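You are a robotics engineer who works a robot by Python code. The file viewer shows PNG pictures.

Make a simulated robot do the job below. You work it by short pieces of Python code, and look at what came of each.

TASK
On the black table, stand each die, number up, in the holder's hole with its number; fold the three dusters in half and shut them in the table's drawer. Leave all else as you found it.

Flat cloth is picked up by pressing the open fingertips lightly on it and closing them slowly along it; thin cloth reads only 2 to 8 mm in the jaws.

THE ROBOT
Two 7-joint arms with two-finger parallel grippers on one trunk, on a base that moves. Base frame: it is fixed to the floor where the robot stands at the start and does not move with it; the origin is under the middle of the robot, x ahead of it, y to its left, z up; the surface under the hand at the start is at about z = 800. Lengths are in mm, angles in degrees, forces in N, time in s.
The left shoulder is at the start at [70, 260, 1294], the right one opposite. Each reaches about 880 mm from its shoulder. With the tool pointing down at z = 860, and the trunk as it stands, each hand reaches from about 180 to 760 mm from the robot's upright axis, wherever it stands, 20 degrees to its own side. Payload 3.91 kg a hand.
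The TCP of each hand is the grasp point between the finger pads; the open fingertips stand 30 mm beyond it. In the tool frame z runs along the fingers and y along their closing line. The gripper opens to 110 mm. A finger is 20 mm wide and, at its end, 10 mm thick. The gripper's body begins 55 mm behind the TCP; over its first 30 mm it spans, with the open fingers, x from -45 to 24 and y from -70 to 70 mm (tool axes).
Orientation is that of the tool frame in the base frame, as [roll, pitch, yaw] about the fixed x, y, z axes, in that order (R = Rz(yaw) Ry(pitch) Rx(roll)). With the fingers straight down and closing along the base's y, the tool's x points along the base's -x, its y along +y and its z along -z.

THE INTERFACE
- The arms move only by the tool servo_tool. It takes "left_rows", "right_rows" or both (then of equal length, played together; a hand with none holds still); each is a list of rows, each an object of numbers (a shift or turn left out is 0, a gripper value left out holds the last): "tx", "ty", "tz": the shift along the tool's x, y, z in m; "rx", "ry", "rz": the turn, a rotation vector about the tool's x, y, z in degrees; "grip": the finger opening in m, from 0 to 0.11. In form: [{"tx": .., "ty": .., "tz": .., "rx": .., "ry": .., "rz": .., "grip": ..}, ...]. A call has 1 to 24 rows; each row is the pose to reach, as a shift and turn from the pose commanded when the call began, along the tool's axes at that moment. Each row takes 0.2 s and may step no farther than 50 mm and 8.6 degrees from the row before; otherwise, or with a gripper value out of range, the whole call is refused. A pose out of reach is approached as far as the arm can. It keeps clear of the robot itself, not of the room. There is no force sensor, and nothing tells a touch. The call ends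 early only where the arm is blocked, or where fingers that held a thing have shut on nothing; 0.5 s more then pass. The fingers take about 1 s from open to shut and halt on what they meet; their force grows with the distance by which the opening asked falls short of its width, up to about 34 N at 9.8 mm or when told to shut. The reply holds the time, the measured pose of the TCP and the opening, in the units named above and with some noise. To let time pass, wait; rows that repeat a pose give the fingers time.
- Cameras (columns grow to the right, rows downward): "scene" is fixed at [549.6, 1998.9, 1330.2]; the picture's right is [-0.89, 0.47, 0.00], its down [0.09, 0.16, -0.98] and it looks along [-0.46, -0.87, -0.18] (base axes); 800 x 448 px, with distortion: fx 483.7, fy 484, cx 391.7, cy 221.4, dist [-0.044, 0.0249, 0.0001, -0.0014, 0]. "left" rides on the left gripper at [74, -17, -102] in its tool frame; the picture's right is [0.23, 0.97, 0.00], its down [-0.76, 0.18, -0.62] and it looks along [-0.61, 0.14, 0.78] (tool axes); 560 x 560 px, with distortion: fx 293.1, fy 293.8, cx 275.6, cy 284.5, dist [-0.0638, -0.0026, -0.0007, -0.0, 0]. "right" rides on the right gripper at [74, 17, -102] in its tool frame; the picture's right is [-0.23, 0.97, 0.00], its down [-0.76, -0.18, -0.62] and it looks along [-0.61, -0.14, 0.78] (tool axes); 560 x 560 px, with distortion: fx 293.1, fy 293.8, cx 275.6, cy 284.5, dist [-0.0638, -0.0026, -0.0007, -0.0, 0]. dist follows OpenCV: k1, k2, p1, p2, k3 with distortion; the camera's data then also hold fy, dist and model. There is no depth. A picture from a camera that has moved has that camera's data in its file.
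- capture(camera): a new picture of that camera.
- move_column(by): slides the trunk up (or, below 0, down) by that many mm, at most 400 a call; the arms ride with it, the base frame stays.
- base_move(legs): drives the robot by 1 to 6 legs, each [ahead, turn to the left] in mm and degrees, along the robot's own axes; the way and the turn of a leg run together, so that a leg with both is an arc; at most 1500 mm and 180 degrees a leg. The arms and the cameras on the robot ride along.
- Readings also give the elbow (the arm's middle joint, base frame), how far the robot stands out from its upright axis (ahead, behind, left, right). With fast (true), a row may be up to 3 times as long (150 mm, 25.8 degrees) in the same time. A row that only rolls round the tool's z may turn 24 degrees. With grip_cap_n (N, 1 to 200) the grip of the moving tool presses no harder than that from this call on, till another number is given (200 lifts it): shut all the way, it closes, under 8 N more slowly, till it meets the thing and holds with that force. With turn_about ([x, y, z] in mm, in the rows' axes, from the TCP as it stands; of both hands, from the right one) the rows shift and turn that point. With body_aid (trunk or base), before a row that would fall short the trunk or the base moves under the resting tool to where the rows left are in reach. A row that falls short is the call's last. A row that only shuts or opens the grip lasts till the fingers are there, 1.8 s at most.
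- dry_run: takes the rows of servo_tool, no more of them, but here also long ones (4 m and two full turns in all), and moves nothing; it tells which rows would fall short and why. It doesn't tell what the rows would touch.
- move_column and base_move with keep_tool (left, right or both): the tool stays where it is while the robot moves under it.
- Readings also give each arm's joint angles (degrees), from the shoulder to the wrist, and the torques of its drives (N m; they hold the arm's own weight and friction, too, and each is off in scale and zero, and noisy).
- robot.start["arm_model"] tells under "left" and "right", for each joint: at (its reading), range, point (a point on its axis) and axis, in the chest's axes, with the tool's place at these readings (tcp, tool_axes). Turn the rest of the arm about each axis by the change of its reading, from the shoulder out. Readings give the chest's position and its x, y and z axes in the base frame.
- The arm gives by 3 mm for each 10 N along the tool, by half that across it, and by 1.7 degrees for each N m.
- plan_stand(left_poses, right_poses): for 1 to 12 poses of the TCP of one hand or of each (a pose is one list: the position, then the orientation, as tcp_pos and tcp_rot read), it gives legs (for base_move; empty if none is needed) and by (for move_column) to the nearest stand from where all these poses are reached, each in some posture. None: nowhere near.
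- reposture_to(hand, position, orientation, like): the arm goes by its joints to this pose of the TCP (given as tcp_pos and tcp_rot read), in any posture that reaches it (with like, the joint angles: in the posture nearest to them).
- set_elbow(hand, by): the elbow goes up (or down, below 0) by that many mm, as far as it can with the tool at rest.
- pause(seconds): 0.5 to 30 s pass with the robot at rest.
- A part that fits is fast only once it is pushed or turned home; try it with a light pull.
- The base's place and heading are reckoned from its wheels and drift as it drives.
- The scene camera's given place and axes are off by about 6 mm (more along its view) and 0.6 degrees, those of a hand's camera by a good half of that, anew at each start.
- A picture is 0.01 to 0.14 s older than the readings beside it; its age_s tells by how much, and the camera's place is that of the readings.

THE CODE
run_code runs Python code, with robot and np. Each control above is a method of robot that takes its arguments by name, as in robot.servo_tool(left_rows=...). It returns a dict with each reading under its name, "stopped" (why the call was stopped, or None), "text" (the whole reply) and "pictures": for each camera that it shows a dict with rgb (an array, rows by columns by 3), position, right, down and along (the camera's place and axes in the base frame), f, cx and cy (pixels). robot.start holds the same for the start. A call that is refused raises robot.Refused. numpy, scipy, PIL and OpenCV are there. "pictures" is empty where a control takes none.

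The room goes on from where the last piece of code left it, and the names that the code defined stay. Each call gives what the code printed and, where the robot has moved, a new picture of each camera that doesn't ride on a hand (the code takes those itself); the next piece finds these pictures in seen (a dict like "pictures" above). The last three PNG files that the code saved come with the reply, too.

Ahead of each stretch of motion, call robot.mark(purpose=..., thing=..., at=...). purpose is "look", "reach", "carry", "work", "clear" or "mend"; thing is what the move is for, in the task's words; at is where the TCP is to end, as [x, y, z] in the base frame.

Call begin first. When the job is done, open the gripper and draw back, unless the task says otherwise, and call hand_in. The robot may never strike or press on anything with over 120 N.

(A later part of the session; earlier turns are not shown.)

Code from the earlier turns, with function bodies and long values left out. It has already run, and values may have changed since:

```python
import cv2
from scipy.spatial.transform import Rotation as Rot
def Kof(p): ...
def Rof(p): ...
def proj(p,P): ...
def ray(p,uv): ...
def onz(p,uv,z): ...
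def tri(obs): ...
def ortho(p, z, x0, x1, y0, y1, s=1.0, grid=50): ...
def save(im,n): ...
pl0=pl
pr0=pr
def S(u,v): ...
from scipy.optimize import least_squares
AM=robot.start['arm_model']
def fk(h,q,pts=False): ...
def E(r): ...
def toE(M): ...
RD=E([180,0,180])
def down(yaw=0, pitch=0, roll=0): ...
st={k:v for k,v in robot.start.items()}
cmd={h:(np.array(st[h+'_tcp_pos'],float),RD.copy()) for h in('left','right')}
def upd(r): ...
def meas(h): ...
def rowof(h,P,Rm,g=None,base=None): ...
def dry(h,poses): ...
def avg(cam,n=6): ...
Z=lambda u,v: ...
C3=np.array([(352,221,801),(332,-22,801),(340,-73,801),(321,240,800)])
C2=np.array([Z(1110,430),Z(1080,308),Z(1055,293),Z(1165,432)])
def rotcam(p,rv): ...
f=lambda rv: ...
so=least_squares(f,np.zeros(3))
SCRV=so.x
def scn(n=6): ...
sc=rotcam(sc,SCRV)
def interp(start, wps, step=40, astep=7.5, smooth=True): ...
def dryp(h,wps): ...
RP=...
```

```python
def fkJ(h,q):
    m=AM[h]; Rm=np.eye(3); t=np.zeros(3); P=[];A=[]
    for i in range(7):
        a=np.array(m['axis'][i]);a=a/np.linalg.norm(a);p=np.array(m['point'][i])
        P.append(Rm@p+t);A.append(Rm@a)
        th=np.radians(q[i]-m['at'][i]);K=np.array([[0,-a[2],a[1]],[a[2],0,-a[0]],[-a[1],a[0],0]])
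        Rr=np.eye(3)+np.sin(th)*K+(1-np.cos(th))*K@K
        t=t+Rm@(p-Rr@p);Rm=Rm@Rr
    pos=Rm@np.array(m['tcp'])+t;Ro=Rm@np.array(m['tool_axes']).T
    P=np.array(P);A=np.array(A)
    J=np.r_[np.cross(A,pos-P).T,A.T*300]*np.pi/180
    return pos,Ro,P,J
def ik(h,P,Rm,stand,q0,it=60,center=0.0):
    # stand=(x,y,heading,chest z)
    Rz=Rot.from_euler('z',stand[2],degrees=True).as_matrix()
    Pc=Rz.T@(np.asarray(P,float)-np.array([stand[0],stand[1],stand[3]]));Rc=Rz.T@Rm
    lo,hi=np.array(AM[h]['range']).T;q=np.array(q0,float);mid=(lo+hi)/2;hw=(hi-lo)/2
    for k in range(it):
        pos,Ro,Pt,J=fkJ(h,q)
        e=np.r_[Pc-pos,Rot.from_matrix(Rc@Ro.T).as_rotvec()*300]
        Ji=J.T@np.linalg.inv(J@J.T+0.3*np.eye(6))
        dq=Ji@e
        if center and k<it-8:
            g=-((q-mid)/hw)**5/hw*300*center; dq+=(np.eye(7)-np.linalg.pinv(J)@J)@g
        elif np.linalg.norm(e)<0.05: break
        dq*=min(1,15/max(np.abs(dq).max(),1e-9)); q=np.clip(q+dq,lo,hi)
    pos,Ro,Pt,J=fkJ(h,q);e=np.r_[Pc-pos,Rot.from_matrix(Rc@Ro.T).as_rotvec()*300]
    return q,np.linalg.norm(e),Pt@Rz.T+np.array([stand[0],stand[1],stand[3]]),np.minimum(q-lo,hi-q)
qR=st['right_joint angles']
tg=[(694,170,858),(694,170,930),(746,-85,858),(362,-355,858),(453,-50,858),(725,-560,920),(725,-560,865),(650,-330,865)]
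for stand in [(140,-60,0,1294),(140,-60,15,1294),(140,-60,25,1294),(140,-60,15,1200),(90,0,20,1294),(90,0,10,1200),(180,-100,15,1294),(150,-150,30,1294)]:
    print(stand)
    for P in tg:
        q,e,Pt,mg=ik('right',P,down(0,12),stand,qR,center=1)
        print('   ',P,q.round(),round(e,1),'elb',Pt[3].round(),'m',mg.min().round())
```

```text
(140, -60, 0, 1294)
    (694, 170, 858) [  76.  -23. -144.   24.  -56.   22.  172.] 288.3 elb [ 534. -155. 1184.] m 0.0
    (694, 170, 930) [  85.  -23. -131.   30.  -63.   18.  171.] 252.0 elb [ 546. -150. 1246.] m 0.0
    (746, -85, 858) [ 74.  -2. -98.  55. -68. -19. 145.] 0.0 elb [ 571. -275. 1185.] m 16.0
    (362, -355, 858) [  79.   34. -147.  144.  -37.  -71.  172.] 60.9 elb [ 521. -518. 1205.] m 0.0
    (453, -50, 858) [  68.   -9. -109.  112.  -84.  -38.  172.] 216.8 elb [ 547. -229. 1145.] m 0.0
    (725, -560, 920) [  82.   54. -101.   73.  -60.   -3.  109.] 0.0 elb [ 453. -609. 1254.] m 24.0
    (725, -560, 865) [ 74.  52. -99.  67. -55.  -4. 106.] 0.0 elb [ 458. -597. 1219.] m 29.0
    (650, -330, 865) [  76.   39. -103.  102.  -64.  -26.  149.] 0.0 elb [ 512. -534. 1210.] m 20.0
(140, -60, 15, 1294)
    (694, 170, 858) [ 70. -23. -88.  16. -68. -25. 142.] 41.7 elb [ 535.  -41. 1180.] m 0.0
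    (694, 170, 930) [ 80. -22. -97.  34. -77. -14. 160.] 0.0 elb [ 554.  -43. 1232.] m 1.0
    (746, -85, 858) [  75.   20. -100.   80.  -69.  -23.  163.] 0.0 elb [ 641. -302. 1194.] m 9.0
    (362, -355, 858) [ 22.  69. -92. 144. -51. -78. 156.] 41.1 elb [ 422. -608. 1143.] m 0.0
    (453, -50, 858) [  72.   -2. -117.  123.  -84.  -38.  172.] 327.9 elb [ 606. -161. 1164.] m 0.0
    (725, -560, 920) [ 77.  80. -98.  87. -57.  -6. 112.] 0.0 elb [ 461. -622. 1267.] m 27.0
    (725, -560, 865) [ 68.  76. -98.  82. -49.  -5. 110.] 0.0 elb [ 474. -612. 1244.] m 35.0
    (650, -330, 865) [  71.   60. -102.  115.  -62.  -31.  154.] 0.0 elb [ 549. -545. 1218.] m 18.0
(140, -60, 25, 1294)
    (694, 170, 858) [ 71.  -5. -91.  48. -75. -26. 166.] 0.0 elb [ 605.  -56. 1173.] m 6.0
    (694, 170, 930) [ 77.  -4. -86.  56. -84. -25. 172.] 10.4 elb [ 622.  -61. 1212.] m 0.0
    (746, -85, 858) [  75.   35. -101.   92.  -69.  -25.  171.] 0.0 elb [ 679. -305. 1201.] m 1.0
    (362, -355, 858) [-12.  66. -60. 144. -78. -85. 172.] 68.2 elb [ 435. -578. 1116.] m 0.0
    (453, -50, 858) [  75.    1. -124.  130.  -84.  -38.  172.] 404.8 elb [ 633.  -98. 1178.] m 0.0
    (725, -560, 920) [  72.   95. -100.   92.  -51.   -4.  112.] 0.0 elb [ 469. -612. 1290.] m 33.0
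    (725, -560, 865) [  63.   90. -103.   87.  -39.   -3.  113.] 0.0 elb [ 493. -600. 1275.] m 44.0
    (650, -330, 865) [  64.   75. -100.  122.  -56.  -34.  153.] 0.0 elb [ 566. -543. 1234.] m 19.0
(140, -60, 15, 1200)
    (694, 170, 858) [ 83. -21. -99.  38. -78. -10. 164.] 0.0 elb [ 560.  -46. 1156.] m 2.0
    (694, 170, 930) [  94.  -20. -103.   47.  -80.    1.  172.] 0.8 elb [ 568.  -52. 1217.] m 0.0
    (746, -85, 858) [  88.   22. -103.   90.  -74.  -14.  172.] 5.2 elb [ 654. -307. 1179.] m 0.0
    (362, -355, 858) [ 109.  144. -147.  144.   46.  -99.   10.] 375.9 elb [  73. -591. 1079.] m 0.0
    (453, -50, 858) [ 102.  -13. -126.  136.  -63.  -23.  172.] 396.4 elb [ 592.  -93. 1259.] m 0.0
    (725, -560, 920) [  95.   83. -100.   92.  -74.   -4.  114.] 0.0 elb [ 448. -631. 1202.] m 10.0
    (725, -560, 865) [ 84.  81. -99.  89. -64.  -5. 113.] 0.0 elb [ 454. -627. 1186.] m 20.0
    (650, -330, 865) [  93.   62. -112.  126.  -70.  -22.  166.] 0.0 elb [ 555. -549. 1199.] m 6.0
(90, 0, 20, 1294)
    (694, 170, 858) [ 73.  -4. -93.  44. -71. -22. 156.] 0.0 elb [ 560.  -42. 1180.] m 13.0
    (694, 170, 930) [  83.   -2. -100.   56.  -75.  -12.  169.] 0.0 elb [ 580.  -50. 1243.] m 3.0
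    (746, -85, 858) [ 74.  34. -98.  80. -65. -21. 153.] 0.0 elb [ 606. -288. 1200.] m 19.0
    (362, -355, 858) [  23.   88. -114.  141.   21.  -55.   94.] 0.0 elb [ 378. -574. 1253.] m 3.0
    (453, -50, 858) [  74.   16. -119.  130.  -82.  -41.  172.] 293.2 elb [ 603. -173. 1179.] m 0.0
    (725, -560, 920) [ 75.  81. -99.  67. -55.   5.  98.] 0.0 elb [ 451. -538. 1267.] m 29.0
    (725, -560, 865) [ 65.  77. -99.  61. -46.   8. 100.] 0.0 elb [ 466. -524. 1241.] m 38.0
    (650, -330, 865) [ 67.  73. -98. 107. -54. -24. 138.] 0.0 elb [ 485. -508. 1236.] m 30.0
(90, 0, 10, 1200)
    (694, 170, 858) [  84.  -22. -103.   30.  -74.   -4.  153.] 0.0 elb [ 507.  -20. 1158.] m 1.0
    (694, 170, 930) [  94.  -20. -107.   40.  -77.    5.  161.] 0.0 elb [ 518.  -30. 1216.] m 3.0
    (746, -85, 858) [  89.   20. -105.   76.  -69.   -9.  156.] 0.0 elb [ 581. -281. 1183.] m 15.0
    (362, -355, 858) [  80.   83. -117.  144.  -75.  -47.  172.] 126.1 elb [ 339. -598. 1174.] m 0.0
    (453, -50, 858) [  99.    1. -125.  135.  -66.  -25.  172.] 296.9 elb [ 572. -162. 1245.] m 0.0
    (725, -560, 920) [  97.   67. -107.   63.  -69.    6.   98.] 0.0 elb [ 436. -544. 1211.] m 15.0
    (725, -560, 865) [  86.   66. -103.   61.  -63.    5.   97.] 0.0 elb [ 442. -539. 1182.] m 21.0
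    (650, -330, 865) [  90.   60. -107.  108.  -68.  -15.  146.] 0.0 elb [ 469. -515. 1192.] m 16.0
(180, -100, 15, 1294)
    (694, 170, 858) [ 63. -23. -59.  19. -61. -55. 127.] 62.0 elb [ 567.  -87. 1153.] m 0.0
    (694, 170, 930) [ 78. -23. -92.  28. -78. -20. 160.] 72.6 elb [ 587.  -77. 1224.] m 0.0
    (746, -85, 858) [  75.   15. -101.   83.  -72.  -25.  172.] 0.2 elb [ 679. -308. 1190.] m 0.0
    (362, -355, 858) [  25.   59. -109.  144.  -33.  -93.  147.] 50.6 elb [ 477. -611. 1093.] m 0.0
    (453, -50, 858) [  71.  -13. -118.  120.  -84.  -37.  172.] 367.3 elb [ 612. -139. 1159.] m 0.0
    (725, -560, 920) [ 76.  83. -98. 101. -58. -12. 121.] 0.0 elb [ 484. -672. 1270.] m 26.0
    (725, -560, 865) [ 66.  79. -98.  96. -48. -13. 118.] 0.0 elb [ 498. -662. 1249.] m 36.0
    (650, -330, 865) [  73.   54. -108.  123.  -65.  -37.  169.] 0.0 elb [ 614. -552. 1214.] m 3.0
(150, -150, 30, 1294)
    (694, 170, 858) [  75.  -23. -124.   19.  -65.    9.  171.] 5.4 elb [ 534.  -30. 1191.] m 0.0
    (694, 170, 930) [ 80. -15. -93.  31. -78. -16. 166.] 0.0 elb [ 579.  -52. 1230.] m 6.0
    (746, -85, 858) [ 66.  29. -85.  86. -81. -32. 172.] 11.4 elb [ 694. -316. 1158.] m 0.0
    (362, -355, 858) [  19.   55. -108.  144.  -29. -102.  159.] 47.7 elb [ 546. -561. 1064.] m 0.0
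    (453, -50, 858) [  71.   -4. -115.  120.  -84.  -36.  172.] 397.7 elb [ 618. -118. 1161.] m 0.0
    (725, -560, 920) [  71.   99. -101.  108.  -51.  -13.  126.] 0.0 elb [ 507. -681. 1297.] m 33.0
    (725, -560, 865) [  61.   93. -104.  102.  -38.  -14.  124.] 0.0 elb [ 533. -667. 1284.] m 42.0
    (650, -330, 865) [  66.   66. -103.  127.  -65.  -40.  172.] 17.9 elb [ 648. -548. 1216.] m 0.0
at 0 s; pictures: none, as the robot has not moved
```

```python
def show(r=None):
    r=r or st
    for h in('left','right'):
        print(h,r[h+'_tcp_pos'],r[h+'_tcp_rot'],'g',r[h+'_grip_width'],'q',r[h+'_joint angles'],'elb',r[h+'_elbow'])
    print('base',r['robot x, y, heading'],'chest',r['chest position'],'clock',r['clock'],'stopped',r.get('stopped'))
robot.mark(purpose='clear',thing='left hand, away from the dice',at=[386,22,838])
r=robot.set_elbow(hand='left',by=170);upd(r);print(r['text'])
print(dryp('left',[((388,30,900),down(0,0)),((360,250,1020),down(0,10))]))
```

```text
clock: 0.5
left_tcp_pos: [386.3, 22.4, 838.4]
left_tcp_rot: [180.0, 0.0, -180.0]
left_grip_width: 110.2
left_joint angles: [8.5, -6.6, -36.0, 103.9, -0.8, -114.6, 37.3]
left_joint torques: [11.31, -5.62, 0.05, 5.69, -0.04, 0.02, -0.03]
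left_elbow: [150.0, 198.0, 928.0]
left hand out of reach, approached as far as the arm can: row 1
right_tcp_pos: [428.1, -466.7, 919.9]
right_tcp_rot: [-180.0, 0.0, 179.9]
right_grip_width: 110.2
right_joint angles: [84.5, 66.0, -105.7, 105.2, -70.5, -7.6, 128.3]
right_joint torques: [14.83, 1.76, 7.9, 0.21, 0.13, 0.31, -0.09]
right_elbow: [250.0, -594.0, 1268.0]
trunk travel left (down, up): [-804.0, 136.0]
robot x, y, heading: [-4.4, 2.2, -0.0]
stands out: [490.0, 280.0, 320.0, 670.0]
chest position: [0.2, -0.3, 1293.7]
chest axes: [[1.0, 0.0, -0.0001], [0.0, 1.0, 0.0002], [0.0001, -0.0002, 1.0]]
(9, 'left hand would fall short: row 1, 2, 3, 4, 5, 6, 7, 8, 9 (row 1: joint 6 at its end (1 is at the shoulder); short by 28.0 mm and 0.0 degrees; the last pose is in reach with the trunk moved by 50.0 mm; with body_aid the robot looks for a place from which the rows are in reach)')
at 0 s; pictures: scene
```

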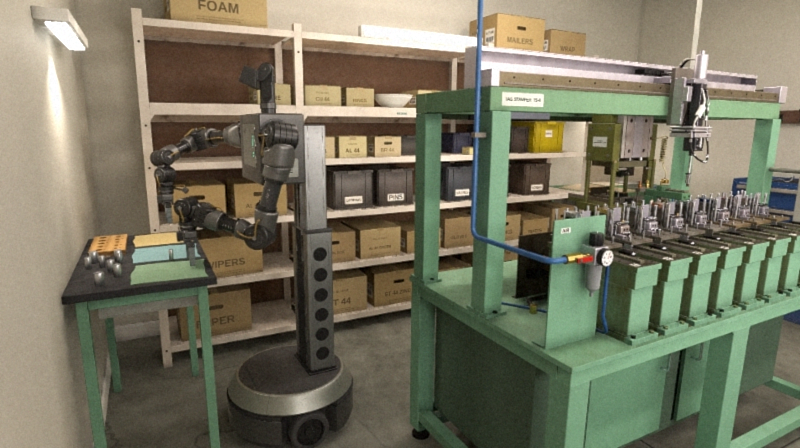

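```python
def selfmo(h,q0,sgn,n=60,stepd=4):
    q=np.array(q0,float);pos0,R0,_,J=fkJ(h,q);prev=None;out=[]
    for k in range(n):
        pos,Ro,Pt,J=fkJ(h,q);v=np.linalg.svd(J)[2][-1]
        if prev is None: v*=sgn*np.sign(v[2])
        elif v@prev<0: v=-v
        prev=v;q=q+v*stepd
        for j in range(3):
            pos,Ro,Pt,J=fkJ(h,q);q=q+np.linalg.pinv(J)@np.r_[pos0-pos,Rot.from_matrix(R0@Ro.T).as_rotvec()*300]
        out.append((q.copy(),Pt[3].copy()))
    return out
for sgn in(1,-1):
    for q,e in selfmo('left',st['left_joint angles'],sgn,48)[::4]: print(sgn,q.round(),e.round())
for wps in ([((390,30,920),down(0,20))],[((400,25,915),down(-25,20))],[((395,22,900),down(0,14)),((400,22,930),down(0,25))],[((390,30,920),down(0,22)),((400,250,960),down(0,40))]):
    print(dryp('left',wps))
```

```text
1 [   8.   -7.  -34.  104.   -4. -115.   39.] [ 147.  194. -366.]
1 [   6.  -11.  -28.  104.  -17. -115.   44.] [ 135.  174. -364.]
1 [   5.  -15.  -21.  103.  -30. -116.   50.] [ 127.  151. -359.]
1 [   4.  -19.  -14.  102.  -42. -117.   55.] [ 123.  127. -352.]
1 [   4.  -24.   -7.  101.  -55. -119.   60.] [ 122.  103. -341.]
1 [   4.  -29.    0.   99.  -67. -122.   65.] [ 125.   78. -328.]
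1 [   6.  -34.    9.   98.  -78. -125.   69.] [ 131.   53. -312.]
1 [   8.  -39.   18.   96.  -89. -129.   72.] [ 140.   30. -294.]
1 [  11.  -44.   28.   94.  -98. -134.   74.] [ 151.   10. -273.]
1 [  15.  -48.   38.   92. -107. -139.   75.] [ 164.   -7. -253.]
1 [  21.  -51.   50.   90. -114. -144.   75.] [ 178.  -19. -232.]
1 [  27.  -54.   62.   88. -121. -149.   74.] [ 194.  -28. -214.]
-1 [   9.   -6.  -38.  104.    2. -115.   36.] [ 154.  203. -366.]
-1 [  12.   -3.  -44.  104.   15. -115.   30.] [ 170.  220. -364.]
-1 [  15.   -0.  -51.  103.   28. -116.   25.] [ 188.  234. -360.]
-1 [  19.    2.  -58.  102.   40. -117.   20.] [ 210.  245. -353.]
-1 [  23.    3.  -66.  101.   53. -119.   15.] [ 233.  253. -343.]
-1 [  28.    4.  -73.  100.   65. -121.   10.] [ 257.  258. -330.]
-1 [  33.    5.  -81.   98.   76. -125.    6.] [ 282.  260. -315.]
-1 [  39.    4.  -89.   96.   88. -129.    2.] [ 308.  258. -296.]
-1 [  44.    4.  -98.   94.   98. -134.    0.] [ 332.  253. -274.]
-1 [  50.    2. -107.   91.  108. -140.   -1.] [ 355.  244. -250.]
-1 [  56.   -0. -117.   89.  117. -146.   -0.] [ 374.  230. -225.]
-1 [  61.   -4. -126.   87.  126. -153.    1.] [ 389.  212. -199.]
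(3, 'left hand would fall short: row 3 (row 3: joint 6 at its end (1 is at the shoulder); short by 26.0 mm and 6.0 degrees; another posture of the arm reaches the last pose; with body_aid the robot looks for a place from which the rows are in reach)')
(5, 'every row is in reach')
(4, 'left hand would fall short: row 2 (row 2: joint 6 at its end (1 is at the shoulder); short by 21.0 mm and 4.0 degrees; another posture of the arm reaches the last pose; with body_aid the robot looks for a place from which the rows are in reach)')
(9, 'every row is in reach')
at 0 s; pictures: scene
```

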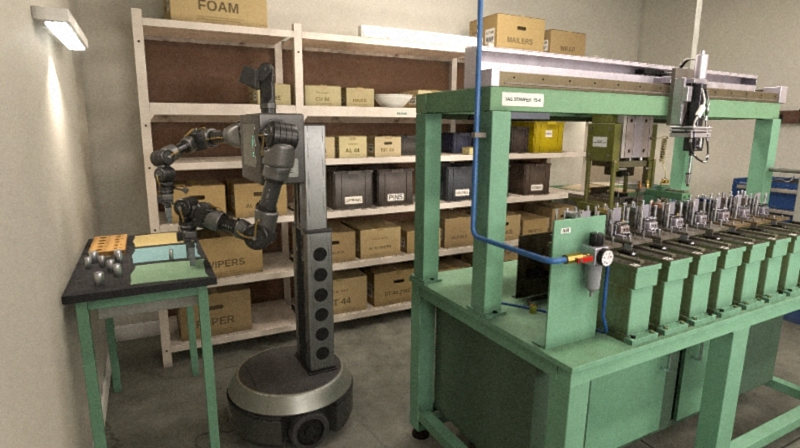

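```python
def path(start,wps,v=45,w=8.0,vend=None,v0=None,rnd=40,g0=None,n=None):
    """wps: (P,R[,grip[,speed]]) ; rounded corners, eased; returns rows (P,R,grip)"""
    Ps=[np.asarray(start[0],float)]+[np.asarray(x[0],float) for x in wps]
    Rs=[start[1]]+[x[1] for x in wps]
    Gs=[g0]+[(x[2] if len(x)>2 else None) for x in wps]
    for i in range(1,len(Gs)):
        if Gs[i] is None: Gs[i]=Gs[i-1]
    Vs=[(x[3] if len(x)>3 and x[3] else v) for x in wps]
    DP=[];DR=[];DV=[];DG=[]
    for i in range(len(wps)):
        rv=Rot.from_matrix(Rs[i].T@Rs[i+1]).as_rotvec(degrees=True)
        m=max(2,int(max(np.linalg.norm(Ps[i+1]-Ps[i]),np.linalg.norm(rv)*4)))
        for t in np.arange(m)/m:
            DP.append(Ps[i]+(Ps[i+1]-Ps[i])*t);DR.append(Rot.from_matrix(Rs[0].T@Rs[i]@Rot.from_rotvec(rv*t,degrees=True).as_matrix()).as_quat());DV.append(Vs[i])
            DG.append(np.nan if Gs[i+1] is None else (Gs[i+1] if Gs[i] is None else Gs[i]+(Gs[i+1]-Gs[i])*t))
    DP.append(Ps[-1]);DR.append(Rot.from_matrix(Rs[0].T@Rs[-1]).as_quat());DV.append(Vs[-1]);DG.append(np.nan if Gs[-1] is None else Gs[-1])
    DP=np.array(DP);DR=np.array(DR);DV=np.array(DV,float);DG=np.array(DG,float);N=len(DP)
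    for i in range(1,N):
        if DR[i]@DR[i-1]<0: DR[i]*=-1
    SP=DP.copy();SR=DR.copy()
    for i in range(N):
        k=min(int(rnd/2),i,N-1-i);SP[i]=DP[i-k:i+k+1].mean(0);SR[i]=DR[i-k:i+k+1].mean(0)
    RR=Rot.from_quat(SR)
    dl=np.linalg.norm(np.diff(SP,axis=0),axis=1);da=np.degrees((RR[:-1].inv()*RR[1:]).magnitude())
    s=np.r_[0,np.cumsum(dl)][:-1]+dl/2;Lt=dl.sum()
    sp=DV[:-1].copy()
    sp=np.minimum(sp,np.sqrt((v0 or 14)**2+2*18*s));sp=np.minimum(sp,np.sqrt((vend or 8)**2+2*14*np.maximum(Lt-s,0)))
    T=np.r_[0,np.cumsum(np.maximum(np.maximum(dl/sp,da/w),1e-6))]
    nn=n or max(1,int(np.ceil(T[-1]-0.02)));out=[]
    for t in np.linspace(0,T[-1],nn+1)[1:]:
        u=np.interp(t,T,np.arange(N));i=min(int(u),N-2);f=u-i
        g=DG[i+1] if np.isnan(DG[i]) else DG[i]*(1-f)+DG[i+1]*f
        out.append((SP[i]*(1-f)+SP[i+1]*f,Rs[0]@Rot.from_quat(SR[i]*(1-f)+SR[i+1]*f).as_matrix(),None if np.isnan(g) else g))
    return out
gcmd={'left':110,'right':110}
def play(left=None,right=None,check=True,**kw):
    H={h:list(p) for h,p in(('left',left),('right',right)) if p}
    n=max(len(p) for p in H.values())
    for p in H.values():
        while len(p)<n: p.append(p[-1])
    nch=int(np.ceil(n/24));sz=int(np.ceil(n/nch))
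    for a in range(0,n,sz):
        args={h+'_rows':[rowof(h,P,Rm,g) for P,Rm,g in p[a:a+sz]] for h,p in H.items()}
        if check:
            t=robot.dry_run(**args)['text']
            if 'fall short' in t: raise RuntimeError('dry: '+t)
        r=robot.servo_tool(**args,**kw);upd(r)
        bad=r['stopped'] or 'out of reach' in r['text']
        for h,p in H.items():
            e=p[a:a+sz][-1];cmd[h]=(e[0].copy(),e[1].copy())
            gs=[x[2] for x in p[a:a+sz] if x[2] is not None]
            if gs: gcmd[h]=gs[-1]
        if bad:
            print('STOP',r['stopped'],r['text'])
            for h in H: cmd[h]=meas(h)
            raise RuntimeError('stopped')
    for h in H:
        p,Rm=meas(h);print(h,'at',p,'err',(p-cmd[h][0]).round(1),'rot err',Rot.from_matrix(Rm@cmd[h][1].T).as_rotvec(degrees=True).round(1),'g',st[h+'_grip_width'],'q',np.round(st[h+'_joint angles']).astype(int).tolist())
    return r
def pth(h,wps,**k): return path(cmd[h],wps,g0=gcmd[h],**k)
def stand(): 
    c=st['chest position'];ax=np.array(st['chest axes'])
    return (c[0],c[1],np.degrees(np.arctan2(ax[0][1],ax[0][0])),c[2])
print(onz(pr0,(463.75,43.3),845),onz(pr0,(424,43.3),800))
pL=pth('left',[((394,30,915),down(-8,23)),((400,250,965),down(0,42))])
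pR=pth('right',[((362,-357,910),down(10,10),50)],n=len(pL))
for h,p in(('left',pL),('right',pR)): print(len(p),robot.dry_run(**{h+'_rows':[rowof(h,*x) for x in p]})['text'])
for x in pL: print(x[0].round(),toE(x[1]).round())
```

```text
[[ 365.9577781  -357.30362855  845.        ]] [[ 364.75511605 -358.94159941  800.        ]]
10 left hand would fall short: row 10 (row 10: joint 4 at its end (1 is at the shoulder); short by 13.0 mm and 1.0 degrees; the last pose is in reach with the trunk moved by 50.0 mm; with body_aid the robot looks for a place from which the rows are in reach)
10 every row is in reach
[388.  24. 858.] [-180.    6.  178.]
[391.  27. 881.] [-180.   13.  176.]
[393.  29. 904.] [-180.   20.  173.]
[395.  58. 921.] [180.  25. 173.]
[396.  98. 930.] [180.  29. 174.]
[397. 138. 939.] [180.  32. 176.]
[398. 178. 949.] [180.  36. 177.]
[399. 213. 957.] [180.  39. 179.]
[400. 237. 962.] [180.  41. 179.]
[400. 250. 965.] [180.  42. 180.]
at 0 s; pictures: scene
```

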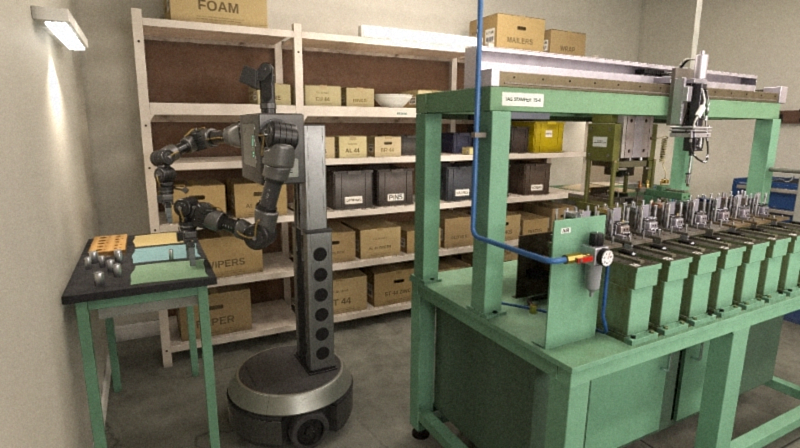

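```python
pL=pth('left',[((394,30,915),down(-8,23)),((440,230,965),down(-25,36))])
pR=pth('right',[((365,-357,910),down(10,10),50)],n=len(pL))
robot.mark(purpose='reach',thing='die 18 (left hand lifts clear)',at=[365,-357,910])
play(left=pL,right=pR)
pl1=avg('left');pr1=avg('right')
def big(p,n,k=2,box=None):
    im=p['rgb'] if box is None else p['rgb'][box[1]:box[3],box[0]:box[2]]
    save(cv2.resize(np.ascontiguousarray(im),None,fx=k,fy=k,interpolation=cv2.INTER_CUBIC),n)
big(pl1,'l.png');big(pr1,'r.png')
```

```text
Traceback (most recent call last):
  File "code10", line 5, in <module>
    play(left=pL,right=pR)
    ~~~~^^^^^^^^^^^^^^^^^^
  File "code9", line 47, in play
    if 'fall short' in t: raise RuntimeError('dry: '+t)
                          ^^^^^^^^^^^^^^^^^^^^^^^^^^^^^
RuntimeError: dry: left hand would fall short: row 8, 9 (row 8: the arm would meet the robot's body; short by 27.0 mm and 3.0 degrees; another posture of the arm reaches the last pose; with body_aid the robot looks for a place from which the rows are in reach)
at 0 s; pictures: scene
```

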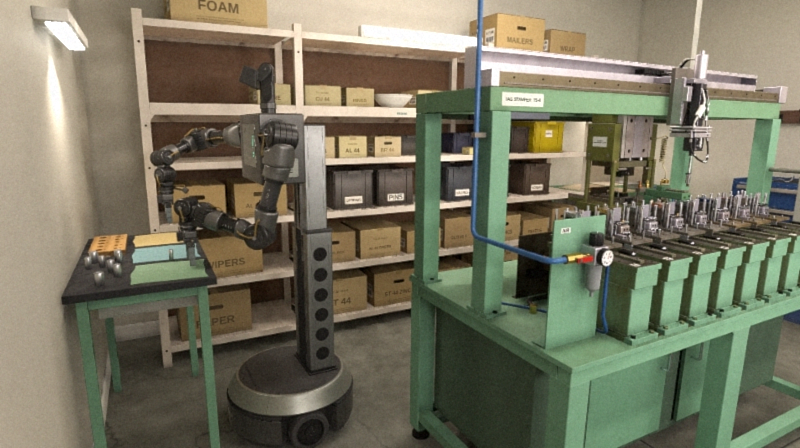

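```python
def ok(h,p):
    t=robot.dry_run(**{h+'_rows':[rowof(h,*x) for x in p[:24]]})['text']; return 'fall short' not in t,t
def big(p,n,k=2,box=None):
    im=p['rgb'] if box is None else p['rgb'][box[1]:box[3],box[0]:box[2]]
    save(cv2.resize(np.ascontiguousarray(im),None,fx=k,fy=k,interpolation=cv2.INTER_CUBIC),n)
for P,Rm in [((440,220,950),down(-20,35)),((440,220,950),down(-10,36)),((430,230,950),down(0,38)),((400,230,955),down(0,39))]:
    pL=pth('left',[((394,30,915),down(-8,23)),(P,Rm)]);o,t=ok('left',pL);print(P,t)
    if o:break
assert o
pR=pth('right',[((365,-357,910),down(10,10),50)],n=len(pL))
robot.mark(purpose='reach',thing='die 18 (left hand lifts clear)',at=[365,-357,910])
play(left=pL,right=pR)
pl1=avg('left');pr1=avg('right')
big(pl1,'l.png');big(pr1,'r.png')
```

```text
(440, 220, 950) left hand would fall short: row 8 (row 8: the arm would meet the robot's body; short by 20.0 mm and 2.0 degrees; another posture of the arm reaches the last pose; with body_aid the robot looks for a place from which the rows are in reach)
(440, 220, 950) every row is in reach
left at [439.6 220.7 949.9] err [-0.4  0.7 -0.1] rot err [ 0.1 -0.1  0.1] g 110.2 q [-1, 9, -17, 136, 21, -97, -10]
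right at [ 365.2 -356.9  910.2] err [0.2 0.1 0.2] rot err [ 0.1  0.2 -0.2] g 49.3 q [79, 63, -108, 132, -66, -30, 144]
at 3 s; pictures: scene, l.png, r.png
```

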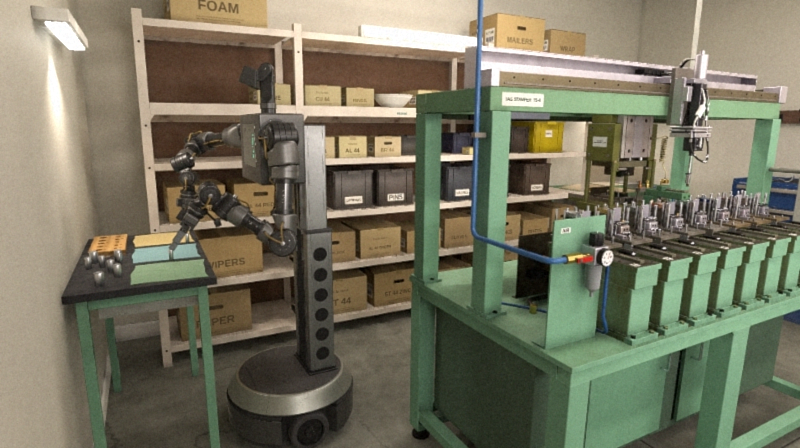

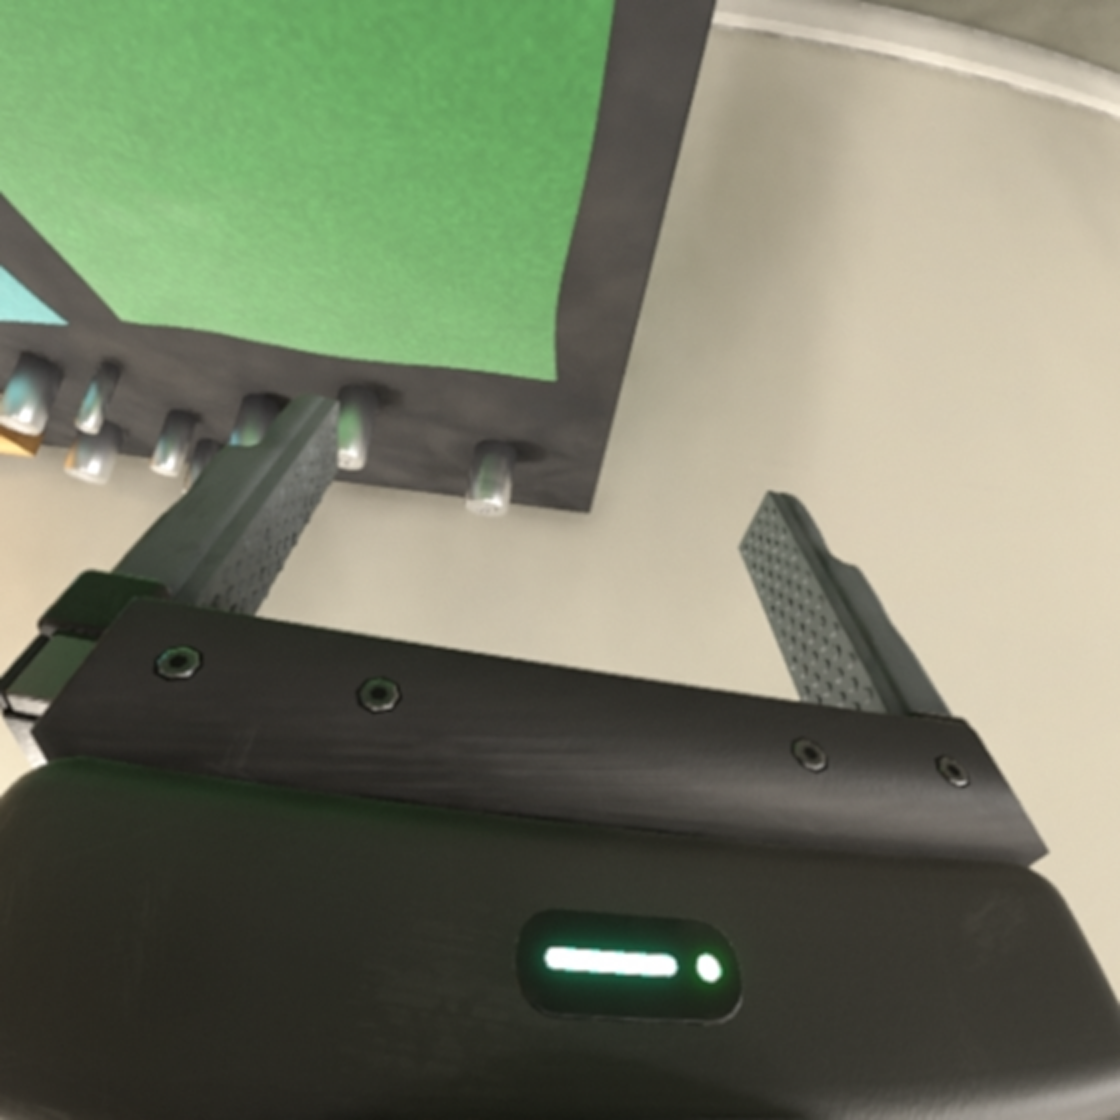

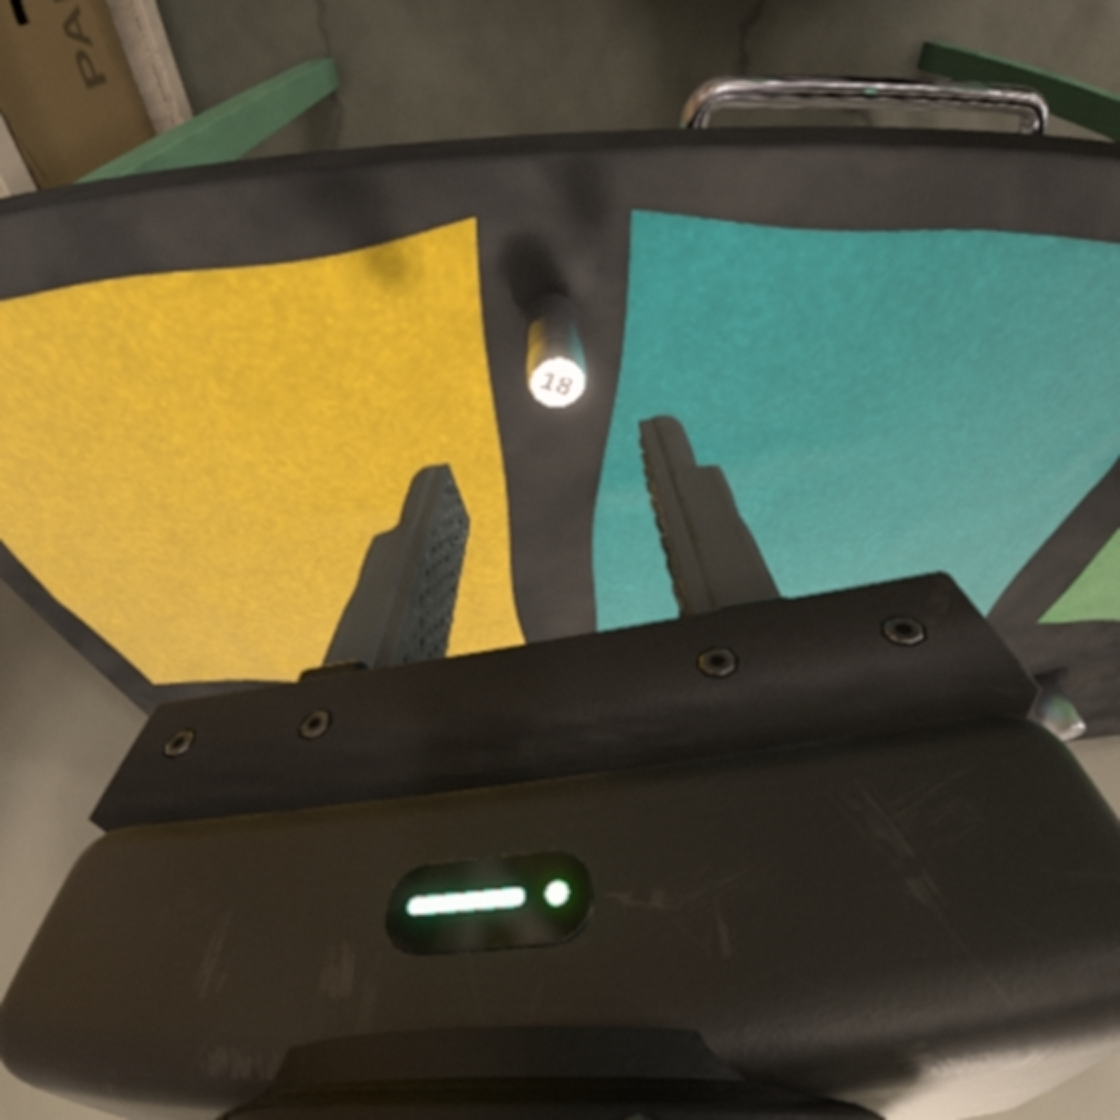

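```python
views={}
def reg(name,p,h):
    p['tcp']=meas(h);p['hand']=h;p['grip']=st[h+'_grip_width'];views[name]=p;return p
reg('r1',pr1,'right');reg('l1',pl1,'left')
pr0['tcp']=(np.array(robot.start['right_tcp_pos']),E(robot.start['right_tcp_rot']));pr0['hand']='right';pr0['grip']=110.2;views['r0']=pr0
pl0['tcp']=(np.array(robot.start['left_tcp_pos']),E(robot.start['left_tcp_rot']));pl0['hand']='left';pl0['grip']=110.2;views['l0']=pl0
for n,p in views.items():
    t,Rm=p['tcp'];print(n,(Rm.T@(p['position']-t)).round(2),(Rof(p)@Rm).round(4).tolist())
print(tri([(pr0,(463.75,43.3)),(pr1,(278.4,190.8))]))
print('ycorner',tri([(pr0,(28,104)),(pl0,(0,0))])[0]*0)
def crop(p,box,k,pts=None,lines=None):
    im=cv2.resize(np.ascontiguousarray(p['rgb'][box[1]:box[3],box[0]:box[2]]),None,fx=k,fy=k,interpolation=cv2.INTER_CUBIC)
    cv=lambda uv:((np.asarray(uv)-box[:2]+.5)*k-.5)
    if pts is not None:
        for uv in cv(proj(p,pts)): cv2.circle(im,tuple(int(round(c)) for c in np.clip(uv,-5000,5000)),2,(255,0,0),-1)
    if lines is not None:
        for l in lines: cv2.polylines(im,[np.clip(cv(proj(p,l)),-5000,5000).round().astype(np.int32)],False,(255,0,0),1)
    return im
def tips(p):
    t,Rm=p['tcp'];g=p['grip']/2
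    return [np.array([[10,s*g,0],[10,s*g,30],[-10,s*g,30],[-10,s*g,0]])@Rm.T+t for s in(1,-1)]+[np.array([[10,s*g,30],[10,s*(g+10),30]])@Rm.T+t for s in(1,-1)]
save(crop(pr1,(170,140,400,320),5,lines=tips(pr1)),'a.png')
save(crop(pr0,(120,170,450,330),4,lines=tips(pr0)),'b.png')
```

```text
r1 [  73.32   17.16 -101.43] [[-0.2285, 0.9735, 0.0004], [-0.7611, -0.1784, -0.6236], [-0.607, -0.1428, 0.7817]]
l1 [  74.18  -16.73 -101.92] [[0.226, 0.9741, 0.001], [-0.7625, 0.1775, -0.6222], [-0.6063, 0.1398, 0.7829]]
r0 [  73.23   17.07 -101.6 ] [[-0.2273, 0.9738, 0.0006], [-0.7618, -0.1774, -0.6231], [-0.6066, -0.1421, 0.7822]]
l0 [  74.1  -16.9 -101.7] [[0.2268, 0.9739, 0.0002], [-0.7618, 0.1775, -0.6231], [-0.6068, 0.1412, 0.7822]]
(array([ 366.93762737, -353.10897811,  838.3847715 ]), [1.67192532095452, 1.441819561426803])
ycorner [ 0. -0. -0.]
at 3 s; pictures: a.png, b.png
```

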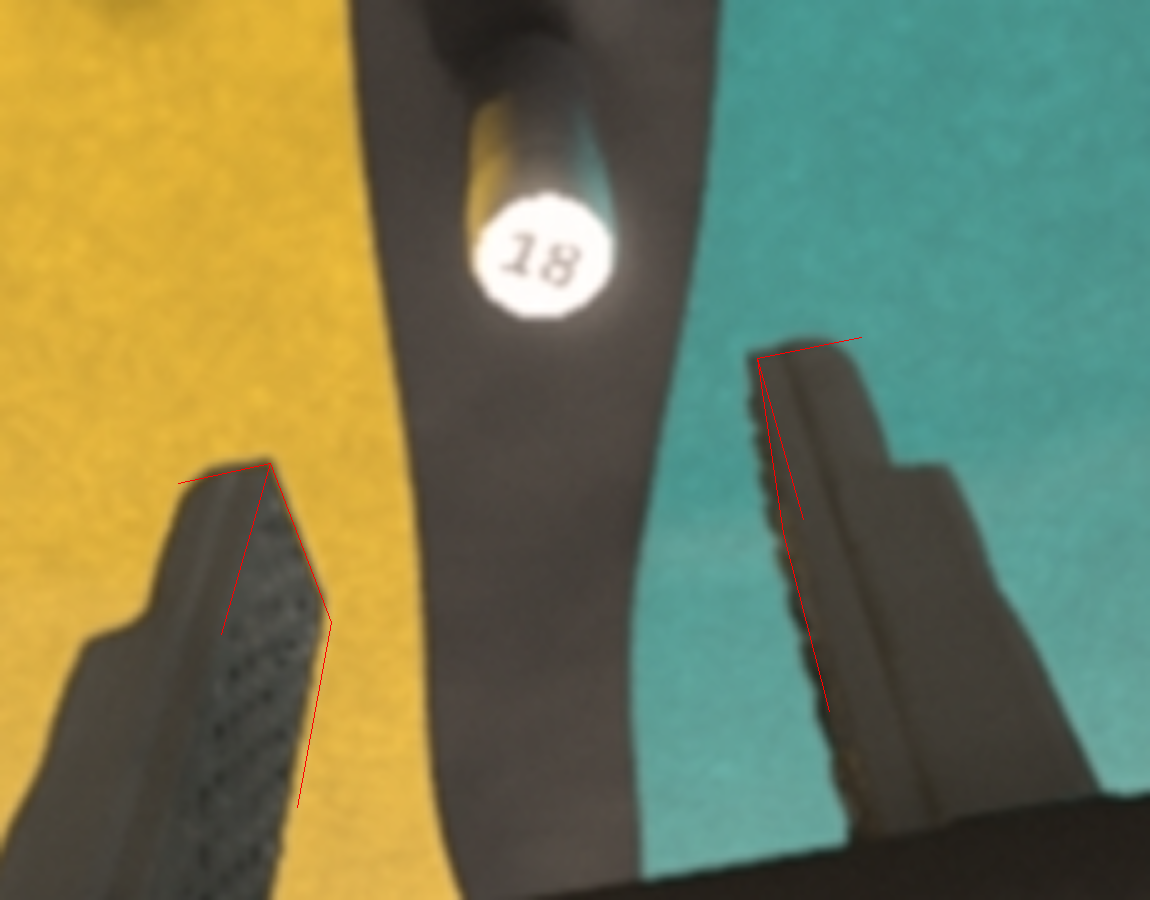

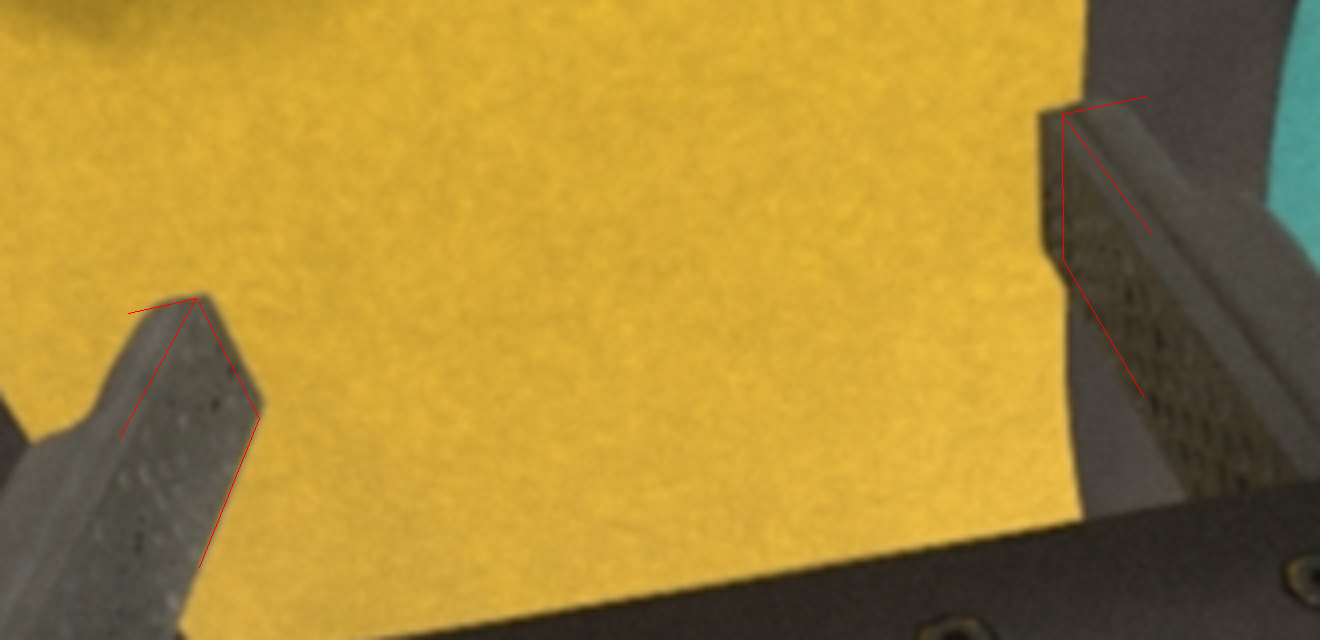

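```python
NOM={'right':(np.array([73.3,17.1,-101.5]),np.array([[-0.2279,0.9736,0.0005],[-0.7615,-0.1779,-0.6233],[-0.6068,-0.1425,0.782]])),
     'left':(np.array([74.1,-16.85,-101.8]),np.array([[0.2265,0.974,0.0005],[-0.762,0.1775,-0.6227],[-0.6066,0.1406,0.7825]]))}
CAL={'right':np.zeros(6),'left':np.zeros(6)}
def cam(p,c=None):
    c=CAL[p['hand']] if c is None else c
    t,Rm=p['tcp'];o,M=NOM[p['hand']];M=M@Rot.from_rotvec(c[3:6],degrees=True).as_matrix().T
    W=M@Rm.T;q=dict(p);q['position']=t+Rm@(o+c[:3]);q['right'],q['down'],q['along']=W;return q
def U(box,k,u,v): return (box[0]+(u+.5)/k-.5,box[1]+(v+.5)/k-.5)
tipobs=[('r1',1,-1,U((170,140),5,271,461)),('r1',-1,-1,U((170,140),5,327,603)),('r1',1,1,U((170,140),5,747,354)),
 ('r0',1,-1,U((120,170),4,207,294)),('r0',-1,-1,U((120,170),4,265,402)),('r0',1,1,U((120,170),4,1038,113)),('r0',-1,1,U((120,170),4,1043,247))]
feat={'d18':[('r0',(463.75,43.3)),('r1',U((170,140),5,544,256))]}
def calib(h,feat,tipobs,sig=0.5,verbose=True):
    names=list(feat);X0=np.array([tri([(cam(views[v]),uv) for v,uv in feat[n]])[0] for n in names]).ravel()
    def f(x):
        c=x[:6];res=[c[:3]/3.5,c[3:6]/0.4,[(x[6]-10)/1.0,x[7]/0.5]]
        cs={v:cam(views[v],c) for v in views if views[v]['hand']==h}
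        for v,sx,sy,uv in tipobs:
            t,Rm=views[v]['tcp'];res.append((proj(cs[v],t+Rm@np.array([sx*x[6],sy*(views[v]['grip']/2+x[7]),30]))[0]-uv)/0.7)
        for i,n in enumerate(names):
            for v,uv in feat[n]: res.append((proj(cs[v],x[8+3*i:11+3*i])[0]-uv)/sig)
        return np.concatenate(res)
    so=least_squares(f,np.r_[CAL[h],10,0,X0],loss='soft_l1');CAL[h]=so.x[:6]
    if verbose:
        print('cal',so.x[:8].round(2),'sd',np.sqrt(np.diag(np.linalg.inv(so.jac.T@so.jac)))[:6].round(2));print('res',so.fun[8:].round(1))
    return {n:so.x[8+3*i:11+3*i] for i,n in enumerate(names)}
print(calib('right',feat,tipobs))
save(ortho(cam(pr1),842,330,400,-395,-325,10,10),'a.png')
save(ortho(cam(pr0),842,330,400,-395,-325,10,10),'b.png')
```

```text
cal [ 1.99  1.29 -6.45 -0.06 -0.01  0.13  9.43  0.43] sd [1.16 1.08 1.18 0.33 0.38 0.21]
res [ 0.3 -0.8  0.2  0.1 -0.7  0.5  0.  -0.1 -0.4  0.4  0.6  0.1 -0.1 -0.2
  0.   0.  -0.  -0. ]
{'d18': array([ 364.75498933, -351.81339791,  843.78540588])}
at 3 s; pictures: a.png, b.png
```

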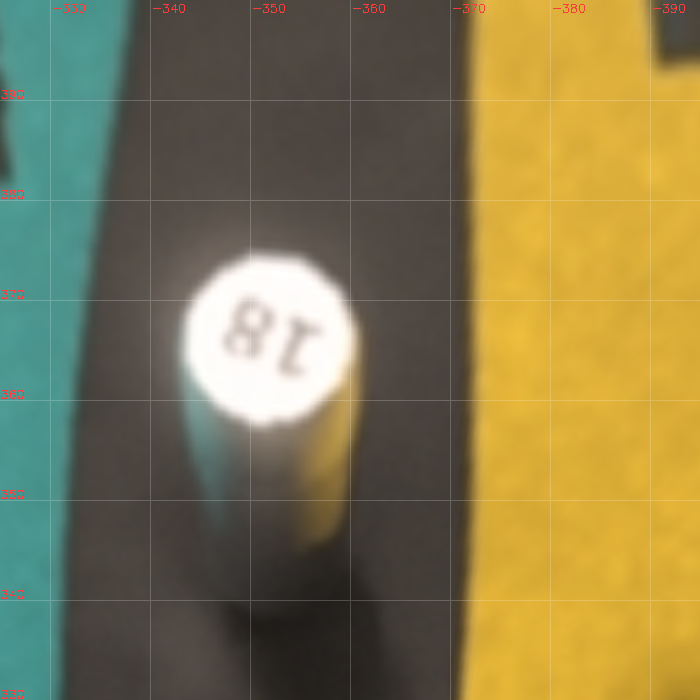

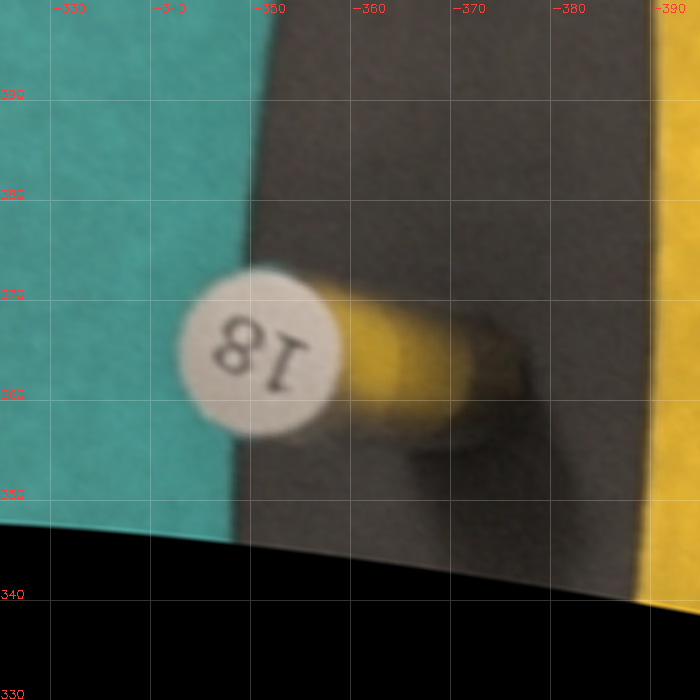

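```python
c1=cam(pr1)
print('legs',onz(c1,(924/2,45/2),0),onz(c1,(920/2,75/2),0),onz(c1,(330/2,60/2),0),onz(c1,(338/2,90/2),0))
GZ=21.0   # tool z of the point that meets the die's axis, 8 mm under its top
def gpose(top,Rm,dz=0): return np.array([top[0],top[1],top[2]-8+dz])-Rm[:,2]*GZ
def grip(h,g,**kw):
    r=robot.servo_tool(**{h+'_rows':[{'grip':g/1000}]},**kw);upd(r);gcmd[h]=g;print('grip',st[h+'_grip_width'],r['stopped']);return r
top=np.array([364.8,-351.8,843.8]);Rm=down(10,10)
robot.mark(purpose='reach',thing='die 18',at=gpose(top,Rm).tolist())
play(right=pth('right',[(gpose(top,Rm,30),Rm,38),(gpose(top,Rm),Rm,36)]))
p=reg('r2',avg('right',4),'right')
grip('right',0)
p=reg('r3',avg('right',4),'right')
save(crop(cam(views['r2']),(170,140,400,340),5),'a.png');save(crop(cam(views['r3']),(170,140,400,340),5),'b.png')
```

```text
legs [[364.23834808 198.44680969   0.        ]] [[ 4.01005933e+02  2.03712166e+02 -1.13686838e-13]] [[ 3.46946224e+02 -6.13728414e+02 -1.13686838e-13]] [[ 381.96556248 -612.50397307    0.        ]]
right at [ 361.1 -352.4  856.6] err [-0.1  0.   0.1] rot err [ 0.1  0.2 -0.2] g 37.1 q [70, 61, -108, 125, -57, -35, 136]
grip 16.9 None
at 5 s; pictures: scene, a.png, b.png
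```

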